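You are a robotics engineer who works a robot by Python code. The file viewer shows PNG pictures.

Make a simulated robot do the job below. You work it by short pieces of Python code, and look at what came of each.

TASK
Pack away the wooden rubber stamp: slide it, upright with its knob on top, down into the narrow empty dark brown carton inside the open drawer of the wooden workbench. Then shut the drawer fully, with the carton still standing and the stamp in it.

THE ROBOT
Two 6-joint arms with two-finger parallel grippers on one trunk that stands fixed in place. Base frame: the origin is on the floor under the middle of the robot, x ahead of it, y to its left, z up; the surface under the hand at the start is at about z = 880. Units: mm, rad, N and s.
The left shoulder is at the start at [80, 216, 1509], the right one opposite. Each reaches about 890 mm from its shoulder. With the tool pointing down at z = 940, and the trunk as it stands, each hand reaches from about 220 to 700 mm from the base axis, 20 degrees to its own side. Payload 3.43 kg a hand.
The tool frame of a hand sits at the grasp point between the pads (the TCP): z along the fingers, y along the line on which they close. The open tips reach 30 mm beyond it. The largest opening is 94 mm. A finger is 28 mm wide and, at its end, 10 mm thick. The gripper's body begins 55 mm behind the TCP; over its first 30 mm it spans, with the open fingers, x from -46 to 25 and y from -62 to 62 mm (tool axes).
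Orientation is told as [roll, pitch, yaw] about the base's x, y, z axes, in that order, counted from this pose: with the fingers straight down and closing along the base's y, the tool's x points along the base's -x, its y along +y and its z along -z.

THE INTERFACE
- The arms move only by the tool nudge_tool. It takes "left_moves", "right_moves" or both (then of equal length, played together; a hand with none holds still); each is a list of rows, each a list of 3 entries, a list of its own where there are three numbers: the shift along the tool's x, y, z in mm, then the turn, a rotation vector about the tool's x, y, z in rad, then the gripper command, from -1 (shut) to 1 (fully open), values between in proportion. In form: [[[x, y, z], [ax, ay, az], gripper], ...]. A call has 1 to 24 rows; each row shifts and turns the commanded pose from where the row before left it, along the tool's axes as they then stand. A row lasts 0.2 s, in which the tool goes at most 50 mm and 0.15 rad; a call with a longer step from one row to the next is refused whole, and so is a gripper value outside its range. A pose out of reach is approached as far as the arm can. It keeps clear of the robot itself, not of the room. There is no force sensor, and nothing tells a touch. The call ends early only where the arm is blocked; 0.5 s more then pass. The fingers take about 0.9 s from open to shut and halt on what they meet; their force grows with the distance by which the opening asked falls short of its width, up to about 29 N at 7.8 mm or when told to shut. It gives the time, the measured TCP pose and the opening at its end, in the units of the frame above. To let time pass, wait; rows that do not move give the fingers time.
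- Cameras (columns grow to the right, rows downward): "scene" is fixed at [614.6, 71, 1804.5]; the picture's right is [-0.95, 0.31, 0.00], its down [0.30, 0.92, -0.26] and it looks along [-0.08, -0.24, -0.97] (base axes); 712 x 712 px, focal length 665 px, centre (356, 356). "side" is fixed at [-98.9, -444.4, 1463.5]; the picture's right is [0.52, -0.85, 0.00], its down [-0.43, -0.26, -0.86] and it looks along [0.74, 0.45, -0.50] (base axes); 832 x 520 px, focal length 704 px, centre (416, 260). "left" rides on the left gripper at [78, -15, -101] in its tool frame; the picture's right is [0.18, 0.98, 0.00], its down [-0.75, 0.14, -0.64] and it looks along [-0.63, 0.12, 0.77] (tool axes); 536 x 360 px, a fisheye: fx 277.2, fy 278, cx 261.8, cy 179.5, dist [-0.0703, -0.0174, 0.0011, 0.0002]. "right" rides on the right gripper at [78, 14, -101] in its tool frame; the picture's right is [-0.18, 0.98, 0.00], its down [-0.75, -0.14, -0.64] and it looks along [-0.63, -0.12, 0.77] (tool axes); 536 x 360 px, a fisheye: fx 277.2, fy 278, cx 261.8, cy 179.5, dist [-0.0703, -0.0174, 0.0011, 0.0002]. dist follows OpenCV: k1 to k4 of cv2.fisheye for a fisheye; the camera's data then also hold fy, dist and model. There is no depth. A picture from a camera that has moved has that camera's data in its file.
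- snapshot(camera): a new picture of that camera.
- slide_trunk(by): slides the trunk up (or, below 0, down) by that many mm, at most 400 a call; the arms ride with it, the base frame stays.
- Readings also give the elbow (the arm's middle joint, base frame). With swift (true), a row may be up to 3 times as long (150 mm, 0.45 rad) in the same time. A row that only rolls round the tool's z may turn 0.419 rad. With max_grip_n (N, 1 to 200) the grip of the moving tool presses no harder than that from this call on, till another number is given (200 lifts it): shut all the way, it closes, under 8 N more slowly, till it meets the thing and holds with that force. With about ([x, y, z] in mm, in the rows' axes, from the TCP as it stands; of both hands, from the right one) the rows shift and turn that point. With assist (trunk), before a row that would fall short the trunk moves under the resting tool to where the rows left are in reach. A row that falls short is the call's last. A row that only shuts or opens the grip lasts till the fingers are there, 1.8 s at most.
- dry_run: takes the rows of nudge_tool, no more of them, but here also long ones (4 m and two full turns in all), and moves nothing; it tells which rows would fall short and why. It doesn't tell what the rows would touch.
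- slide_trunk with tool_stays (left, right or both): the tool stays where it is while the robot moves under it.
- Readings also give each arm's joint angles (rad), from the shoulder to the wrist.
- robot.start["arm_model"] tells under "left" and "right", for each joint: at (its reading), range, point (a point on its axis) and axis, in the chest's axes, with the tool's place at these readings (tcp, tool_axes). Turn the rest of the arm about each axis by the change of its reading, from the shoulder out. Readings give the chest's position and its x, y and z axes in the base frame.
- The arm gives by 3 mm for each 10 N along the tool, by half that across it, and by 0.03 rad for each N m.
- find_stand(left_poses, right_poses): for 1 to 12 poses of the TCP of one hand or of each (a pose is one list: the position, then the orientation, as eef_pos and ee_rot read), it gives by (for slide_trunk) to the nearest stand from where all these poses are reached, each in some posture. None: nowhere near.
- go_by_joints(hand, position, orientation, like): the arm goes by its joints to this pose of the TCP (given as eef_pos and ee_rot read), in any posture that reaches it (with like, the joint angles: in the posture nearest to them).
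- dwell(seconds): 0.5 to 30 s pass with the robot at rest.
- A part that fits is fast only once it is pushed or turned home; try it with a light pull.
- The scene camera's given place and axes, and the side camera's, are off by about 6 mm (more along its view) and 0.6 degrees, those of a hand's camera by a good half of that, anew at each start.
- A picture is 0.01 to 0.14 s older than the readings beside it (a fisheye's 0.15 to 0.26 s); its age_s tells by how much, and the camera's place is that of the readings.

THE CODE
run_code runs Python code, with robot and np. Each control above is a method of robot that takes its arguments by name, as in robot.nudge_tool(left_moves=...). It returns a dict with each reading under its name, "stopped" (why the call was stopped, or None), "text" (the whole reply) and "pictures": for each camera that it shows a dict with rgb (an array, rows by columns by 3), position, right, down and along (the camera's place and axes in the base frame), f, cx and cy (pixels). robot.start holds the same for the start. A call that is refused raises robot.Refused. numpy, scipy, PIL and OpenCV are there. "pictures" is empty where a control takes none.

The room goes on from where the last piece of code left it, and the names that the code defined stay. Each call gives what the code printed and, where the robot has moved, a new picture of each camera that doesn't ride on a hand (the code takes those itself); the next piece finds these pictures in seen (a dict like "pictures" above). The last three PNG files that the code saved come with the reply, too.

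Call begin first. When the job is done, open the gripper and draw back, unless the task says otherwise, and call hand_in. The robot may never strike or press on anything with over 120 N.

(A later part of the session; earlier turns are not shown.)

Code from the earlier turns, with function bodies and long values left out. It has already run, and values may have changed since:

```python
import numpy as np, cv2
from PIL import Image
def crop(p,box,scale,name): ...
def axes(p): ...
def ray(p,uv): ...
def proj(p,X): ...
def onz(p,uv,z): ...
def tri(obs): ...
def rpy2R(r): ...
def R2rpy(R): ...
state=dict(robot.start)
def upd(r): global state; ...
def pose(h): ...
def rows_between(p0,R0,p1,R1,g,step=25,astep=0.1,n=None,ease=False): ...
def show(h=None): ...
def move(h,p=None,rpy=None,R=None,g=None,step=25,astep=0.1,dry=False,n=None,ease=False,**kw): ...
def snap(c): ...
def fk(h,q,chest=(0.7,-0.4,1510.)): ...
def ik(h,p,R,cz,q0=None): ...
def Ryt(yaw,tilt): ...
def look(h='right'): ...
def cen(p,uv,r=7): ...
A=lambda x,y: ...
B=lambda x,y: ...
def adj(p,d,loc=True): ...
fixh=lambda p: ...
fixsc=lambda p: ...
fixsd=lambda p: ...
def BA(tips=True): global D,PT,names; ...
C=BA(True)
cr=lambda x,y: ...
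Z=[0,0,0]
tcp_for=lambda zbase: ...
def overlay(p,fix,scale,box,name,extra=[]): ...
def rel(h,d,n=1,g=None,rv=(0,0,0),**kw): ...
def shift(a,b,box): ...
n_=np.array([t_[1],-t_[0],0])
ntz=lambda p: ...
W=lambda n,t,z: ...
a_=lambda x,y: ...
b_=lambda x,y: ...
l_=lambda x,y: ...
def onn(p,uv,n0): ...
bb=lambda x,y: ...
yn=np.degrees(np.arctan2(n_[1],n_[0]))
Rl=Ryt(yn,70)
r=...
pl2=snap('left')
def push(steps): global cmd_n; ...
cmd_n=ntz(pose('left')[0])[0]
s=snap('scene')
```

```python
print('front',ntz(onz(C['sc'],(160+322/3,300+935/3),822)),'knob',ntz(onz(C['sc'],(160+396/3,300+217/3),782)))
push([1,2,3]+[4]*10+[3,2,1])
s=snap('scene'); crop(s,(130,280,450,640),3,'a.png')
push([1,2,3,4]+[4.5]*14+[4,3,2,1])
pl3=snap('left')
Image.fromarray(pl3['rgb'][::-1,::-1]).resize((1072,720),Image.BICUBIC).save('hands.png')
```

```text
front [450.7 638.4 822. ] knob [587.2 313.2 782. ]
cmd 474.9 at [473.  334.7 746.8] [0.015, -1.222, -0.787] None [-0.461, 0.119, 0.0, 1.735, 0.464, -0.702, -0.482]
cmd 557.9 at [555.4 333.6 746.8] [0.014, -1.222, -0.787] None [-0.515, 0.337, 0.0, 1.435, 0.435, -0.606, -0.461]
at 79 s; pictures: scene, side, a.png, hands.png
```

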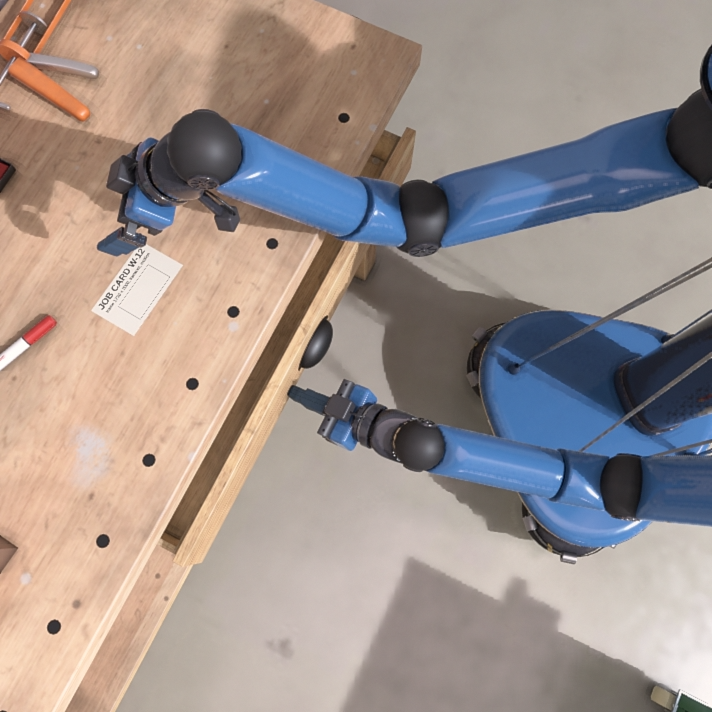

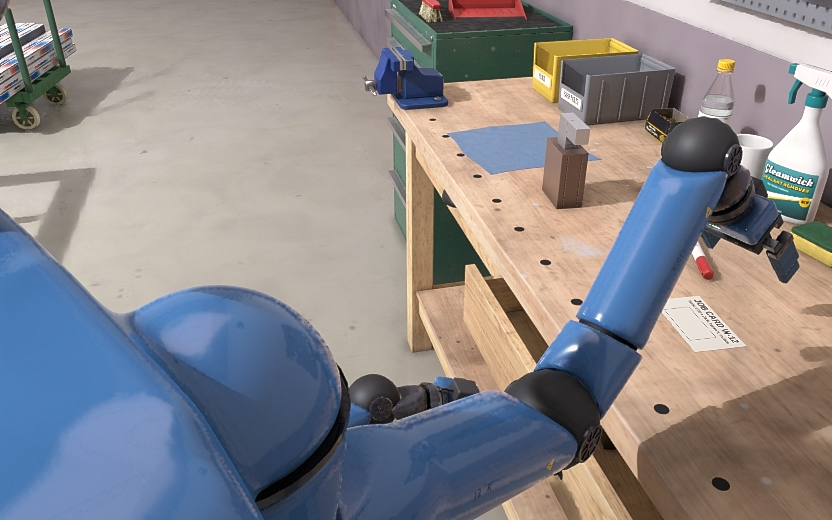

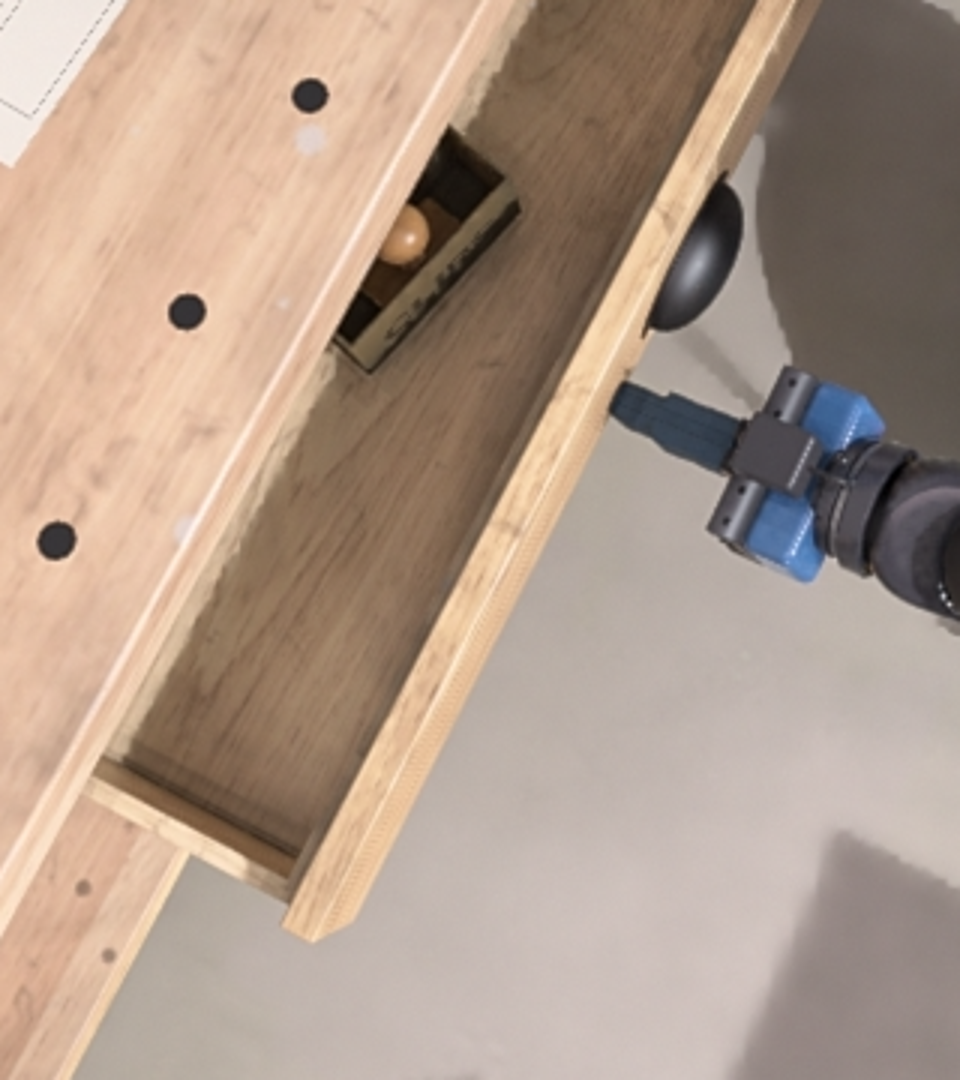

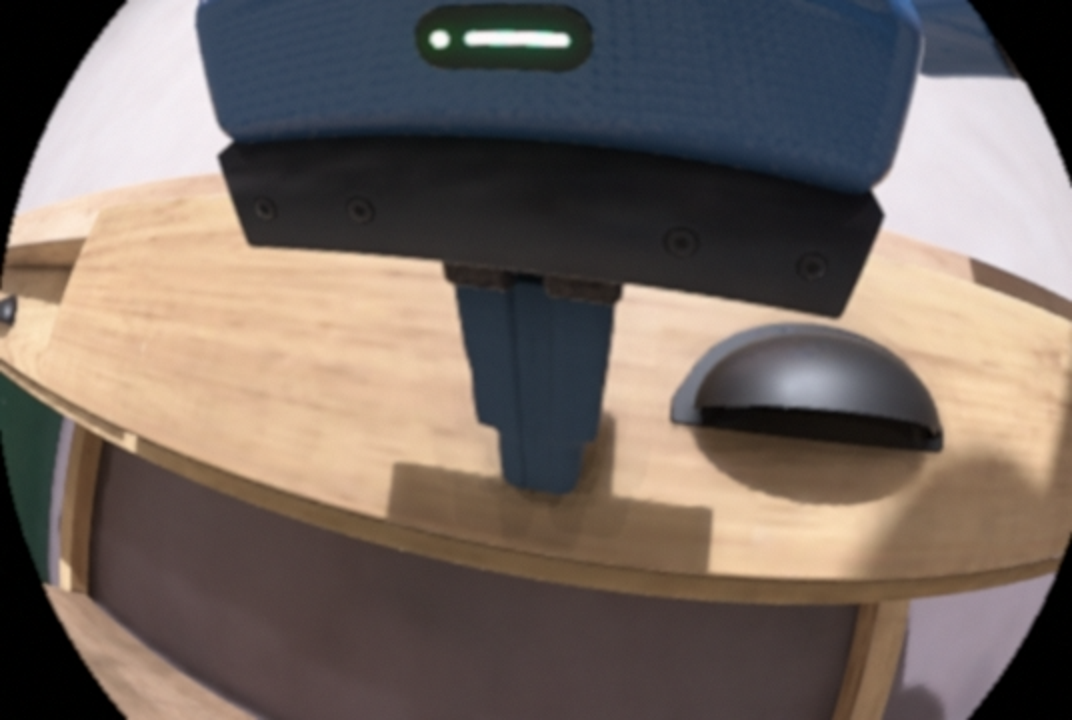

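```python
push([1,2,3]+[4]*12+[3,2,1])
for i in range(14):
    r=push([2,2])
    lag=cmd_n-ntz(pose('left')[0])[0]
    if lag>6.0 or r['stopped']: break
pl4=snap('left')
Image.fromarray(pl4['rgb'][::-1,::-1]).resize((1072,720),Image.BICUBIC).save('hands.png')
crop(snap('side'),(380,150,620,450),4,'b.png')
```

```text
cmd 617.9 at [614.4 334.9 746.6] [0.013, -1.221, -0.788] None [-0.545, 0.522, 0.0, 1.141, 0.466, -0.497, -0.501]
cmd 621.9 at [620.7 333.5 746.8] [0.016, -1.222, -0.794] None [-0.545, 0.532, 0.0, 1.122, 0.478, -0.49, -0.515]
cmd 625.9 at [623.1 333.5 746.5] [0.014, -1.221, -0.795] None [-0.546, 0.546, 0.0, 1.1, 0.483, -0.482, -0.522]
cmd 629.9 at [627.3 335.6 746.4] [0.012, -1.223, -0.79] None [-0.548, 0.56, 0.0, 1.077, 0.487, -0.471, -0.525]
cmd 633.9 at [631.7 333.7 746.1] [0.014, -1.221, -0.789] None [-0.552, 0.578, 0.0, 1.047, 0.492, -0.459, -0.531]
cmd 637.9 at [637.4 333.6 746.4] [0.014, -1.219, -0.79] None [-0.553, 0.593, 0.0, 1.021, 0.496, -0.452, -0.536]
cmd 641.9 at [641.2 334.6 747.1] [0.015, -1.221, -0.793] None [-0.555, 0.611, 0.0, 0.993, 0.503, -0.44, -0.545]
cmd 645.9 at [646.  334.6 748.9] [0.014, -1.222, -0.79] None [-0.555, 0.63, 0.0, 0.96, 0.518, -0.426, -0.56]
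cmd 649.9 at [649.5 334.8 747.4] [0.017, -1.221, -0.792] None [-0.557, 0.644, 0.0, 0.932, 0.529, -0.415, -0.572]
cmd 653.9 at [655.  334.5 748.3] [0.014, -1.221, -0.788] None [-0.559, 0.665, 0.0, 0.897, 0.546, -0.4, -0.592]
cmd 657.9 at [657.5 334.7 747.7] [0.017, -1.223, -0.792] None [-0.56, 0.679, 0.0, 0.869, 0.557, -0.389, -0.602]
cmd 661.9 at [657.5 334.8 747.7] [0.015, -1.222, -0.796] None [-0.56, 0.684, 0.0, 0.857, 0.574, -0.386, -0.62]
cmd 665.9 at [657.6 334.9 747.7] [0.015, -1.224, -0.796] None [-0.56, 0.688, 0.0, 0.846, 0.583, -0.38, -0.632]
at 91 s; pictures: scene, side, hands.png, b.png
```

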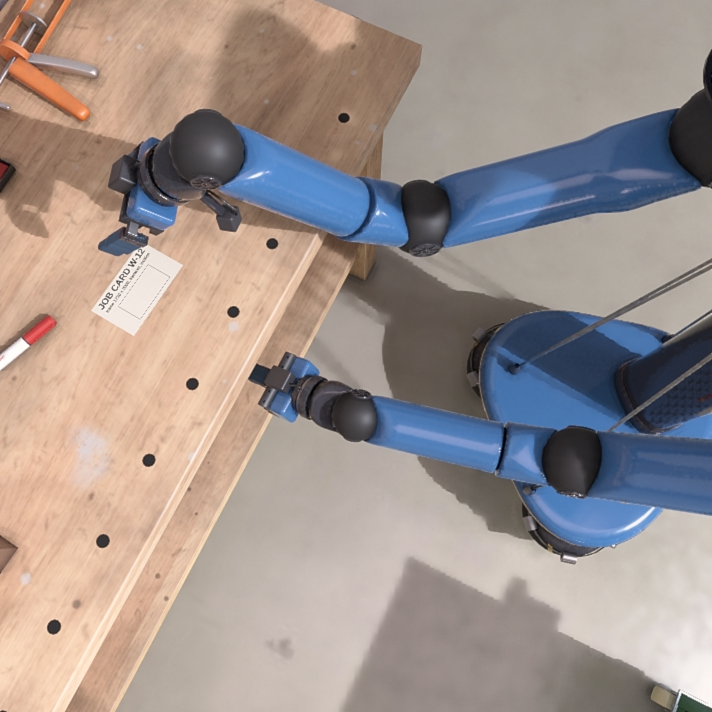

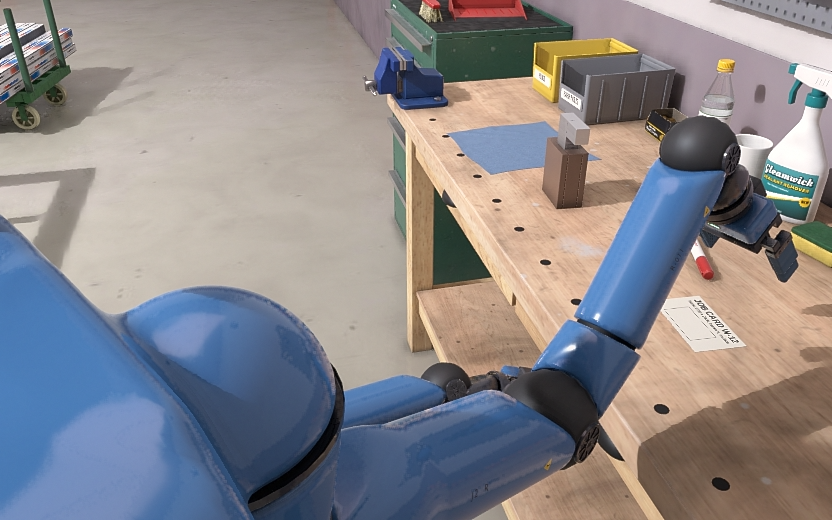

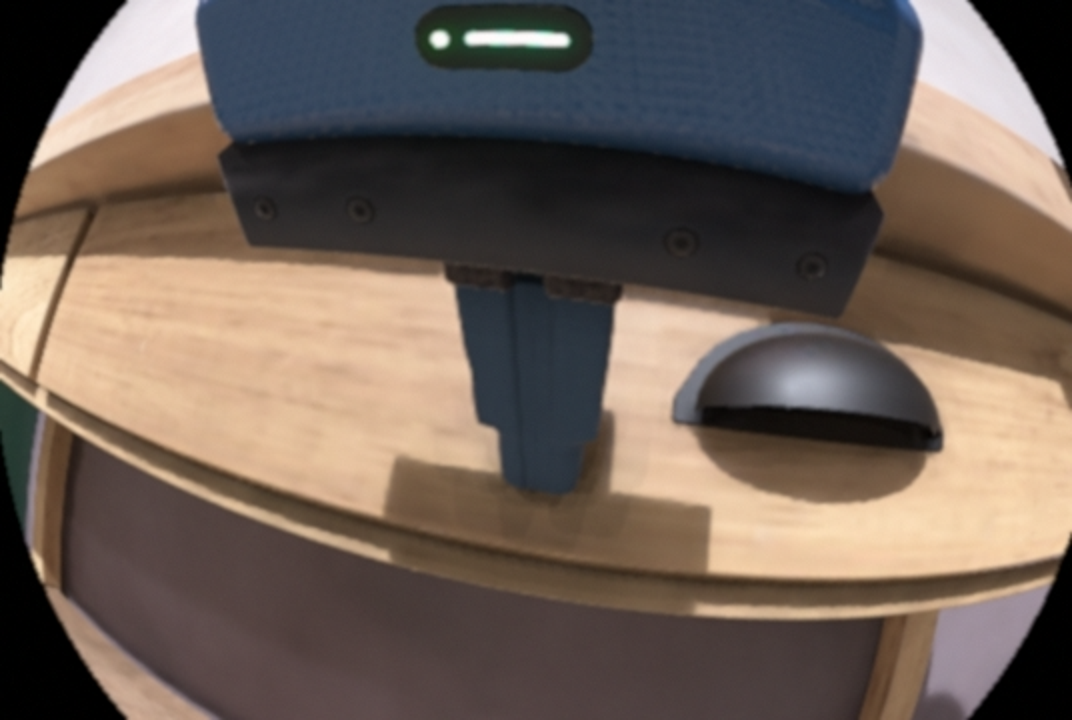

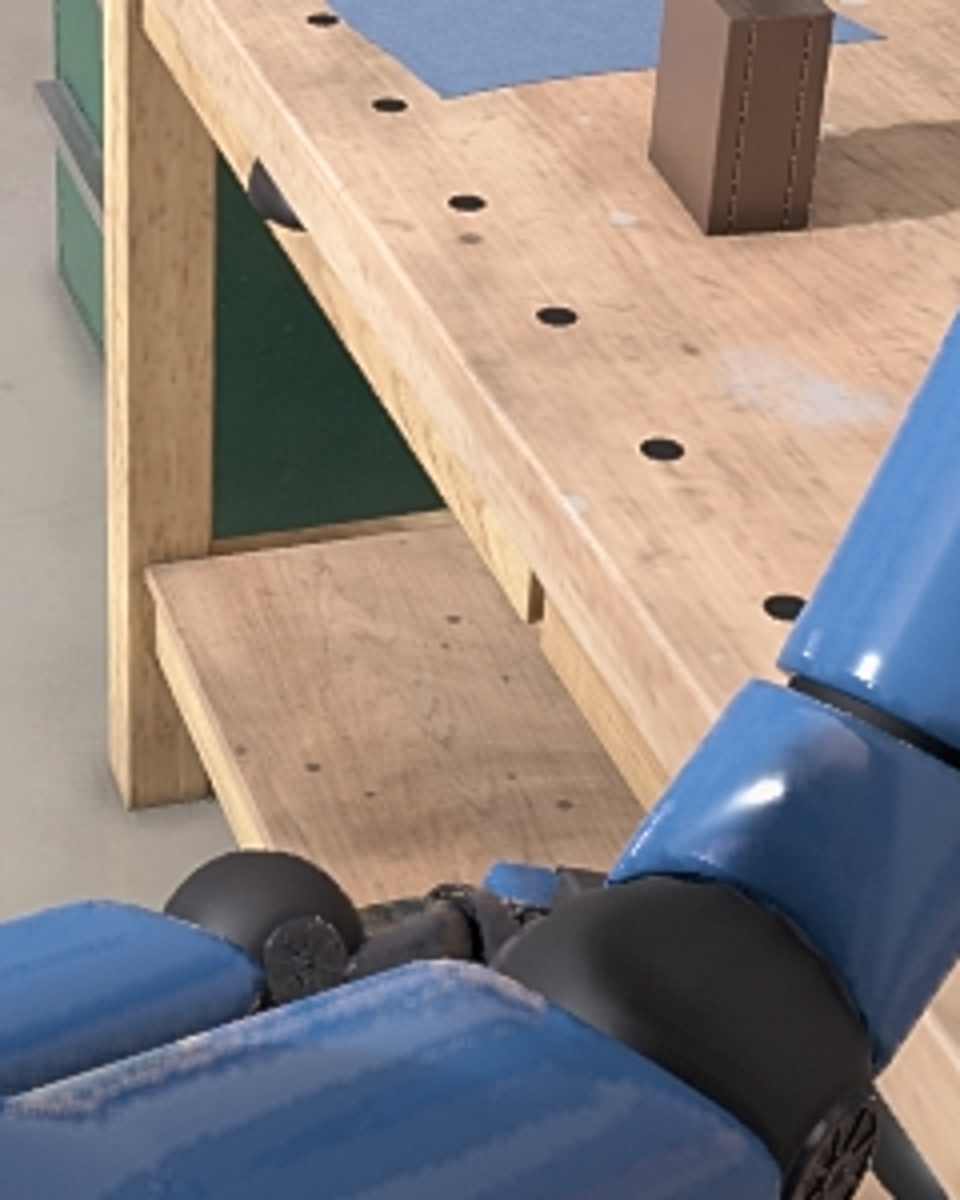

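```python
push([-3,-4,-5,-8,-12])
pl5=snap('left')
move('left',W(470,380,760),R=Ryt(yn,60),step=25)
move('left',W(430,480,770),R=Ryt(yn,52),g=1,step=25)
upd(robot.dwell(seconds=1.5)); show()
pl6=snap('left')
Image.fromarray(np.vstack([pl5['rgb'][::-1,::-1],pl6['rgb'][::-1,::-1]])).resize((1072,1440),Image.BICUBIC).save('hands.png')
crop(snap('side'),(380,150,680,520),3,'b.png')
```

```text
cmd 633.9 at [632.3 333.3 748. ] [0.014, -1.22, -0.787] None [-0.552, 0.579, 0.0, 1.045, 0.487, -0.461, -0.527]
left pos [603.6, -58.6, 760.0] rot [0.001, -1.051, -0.785] gap 0.5 elbow [192.1, 175.9, 774.6] q [-0.361, 0.223, 0.0, 1.737, 0.435, -0.997, -0.466]
 t 94.4 chest [-0.0, 0.1, 1121.0] stopped None
left pos [643.5, 39.7, 768.3] rot [0.003, -0.906, -0.781] gap 93.7 elbow [228.9, 197.4, 785.0] q [-0.14, 0.326, 0.0, 1.703, 0.511, -1.271, -0.593]
 t 95.8 chest [0.4, 0.3, 1121.0] stopped None
left pos [643.4, 39.2, 768.1] rot [0.005, -0.906, -0.781] gap 93.7 elbow [230.3, 195.4, 791.1] q [-0.141, 0.326, 0.0, 1.702, 0.51, -1.269, -0.593]
right pos [768.8, -401.1, 1039.3] rot [-0.005, -0.731, -0.429] gap 93.8 elbow [406.3, -289.5, 981.6] q [0.22, 1.082, 0.0, 1.318, -0.147, -1.679, 0.141]
 t 97.3 chest [0.1, 0.0, 1121.0] stopped None
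at 97 s; pictures: scene, side, hands.png, b.png
```

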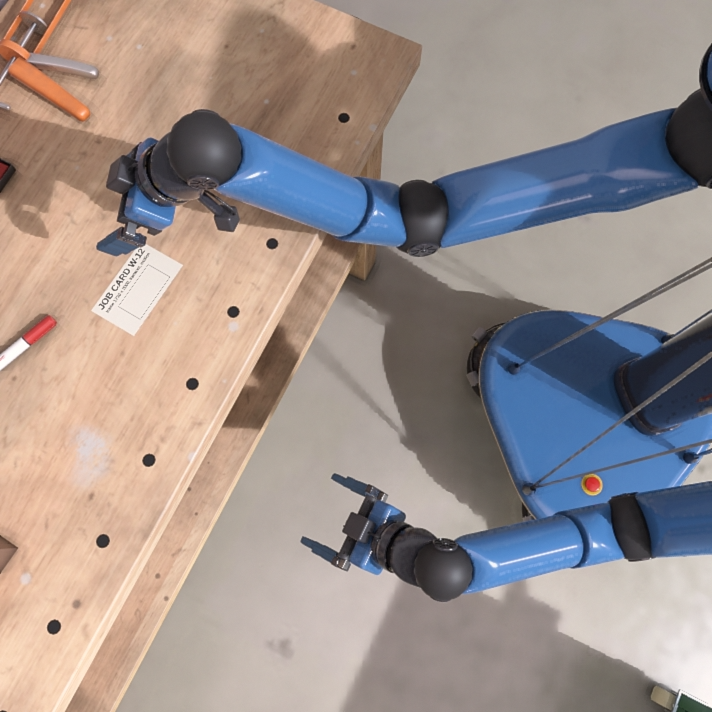

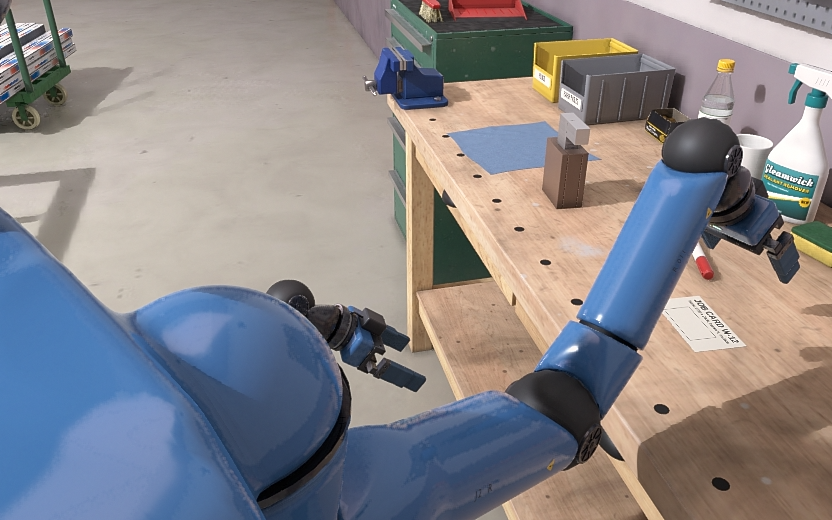

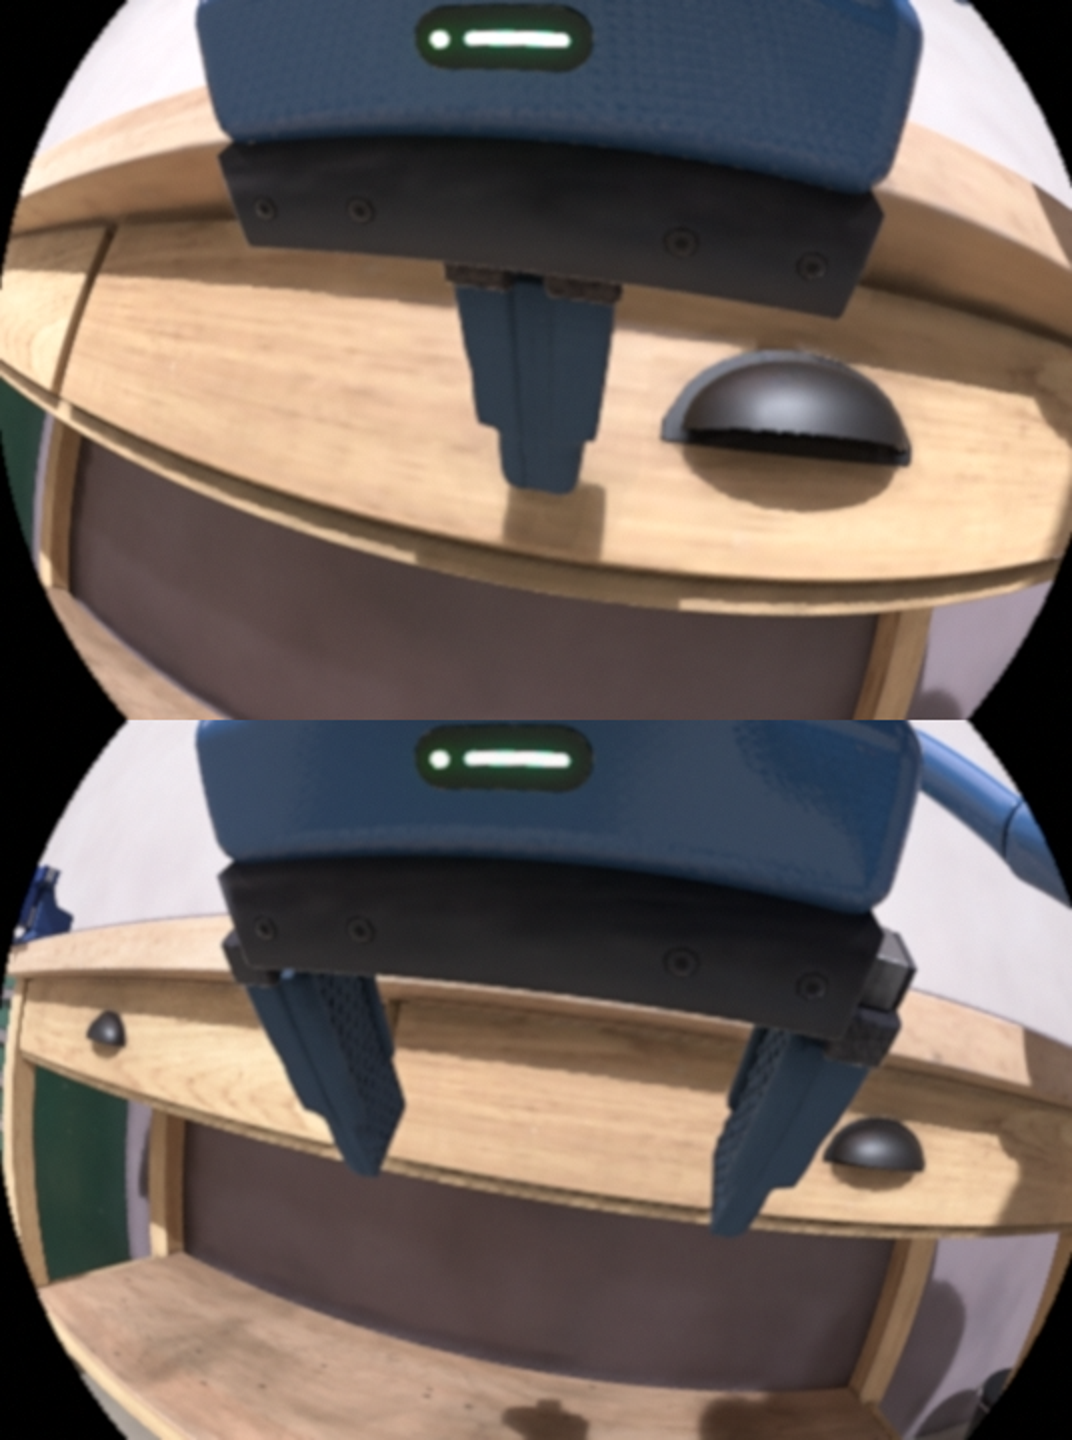

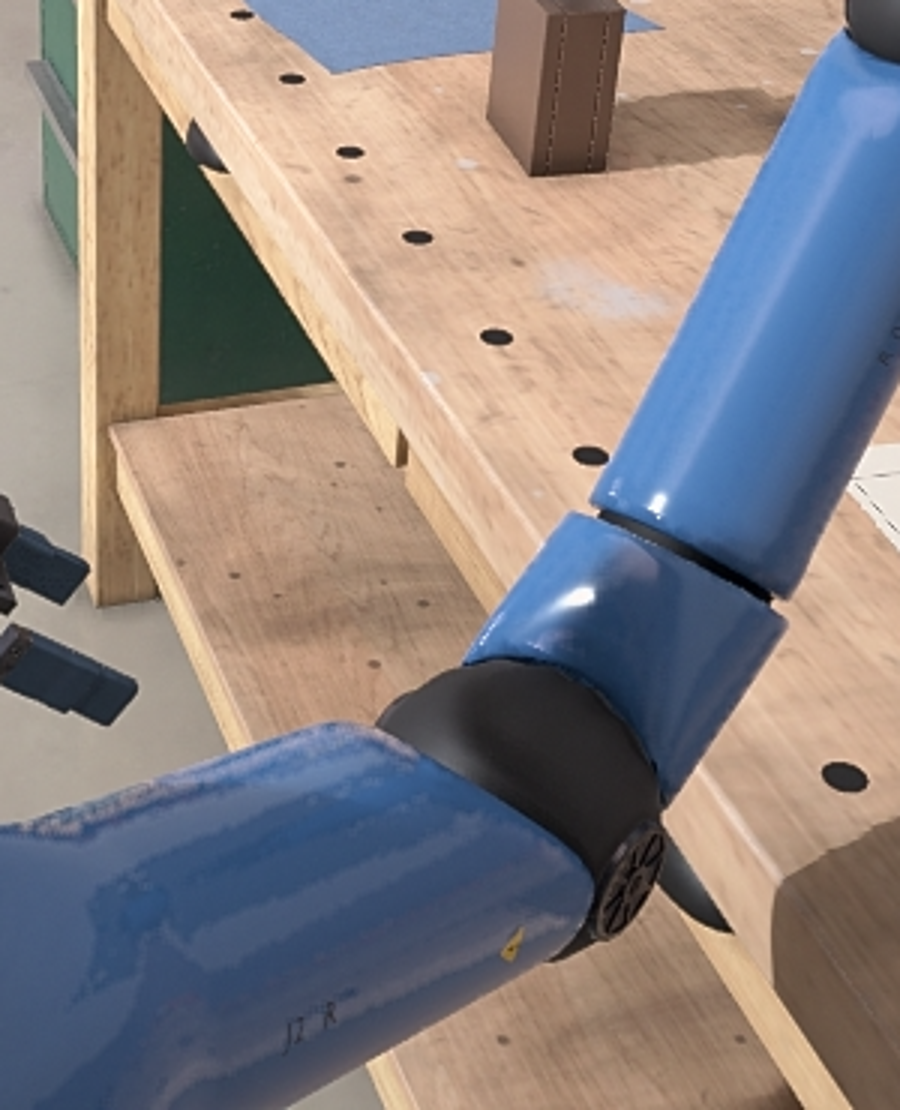

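```python
r=upd(robot.slide_trunk(by=330)); show()
```

```text
left pos [643.0, 40.2, 1098.7] rot [0.003, -0.902, -0.781] gap 93.7 elbow [231.1, 194.1, 1116.0] q [-0.141, 0.326, 0.0, 1.707, 0.508, -1.274, -0.59]
right pos [769.4, -400.2, 1367.6] rot [-0.005, -0.731, -0.429] gap 93.8 elbow [410.0, -288.9, 1310.9] q [0.22, 1.086, 0.0, 1.318, -0.147, -1.682, 0.141]
 t 101.9 chest [1.3, 0.2, 1447.7] stopped None
at 102 s; pictures: scene, side
```

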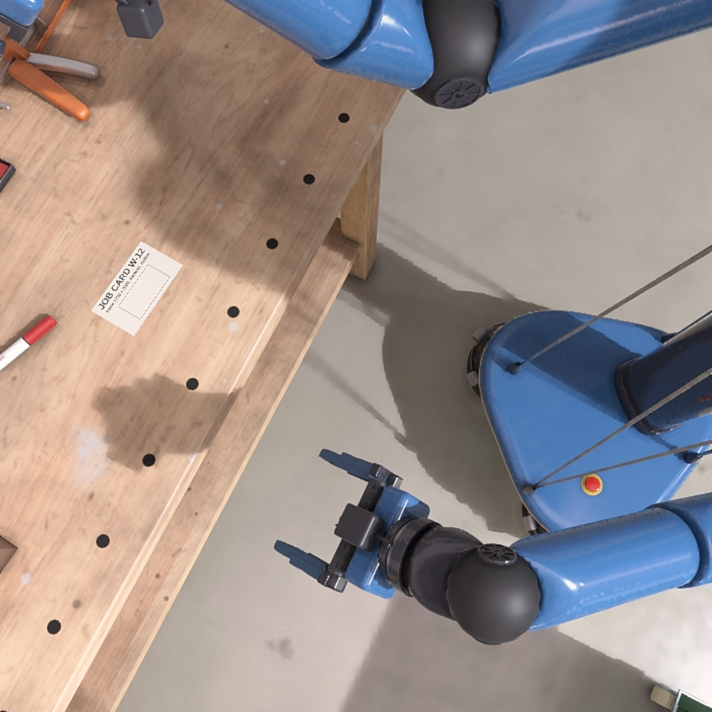

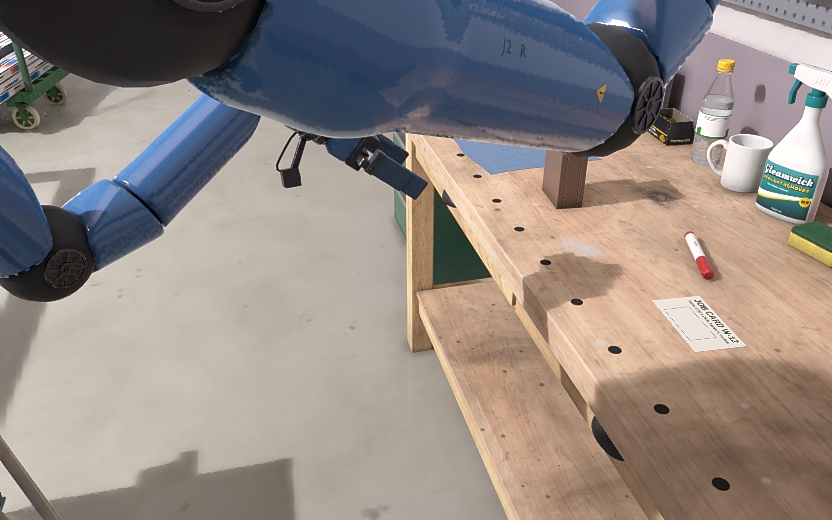

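Request:
hand_in()

```text
Handed in.
```

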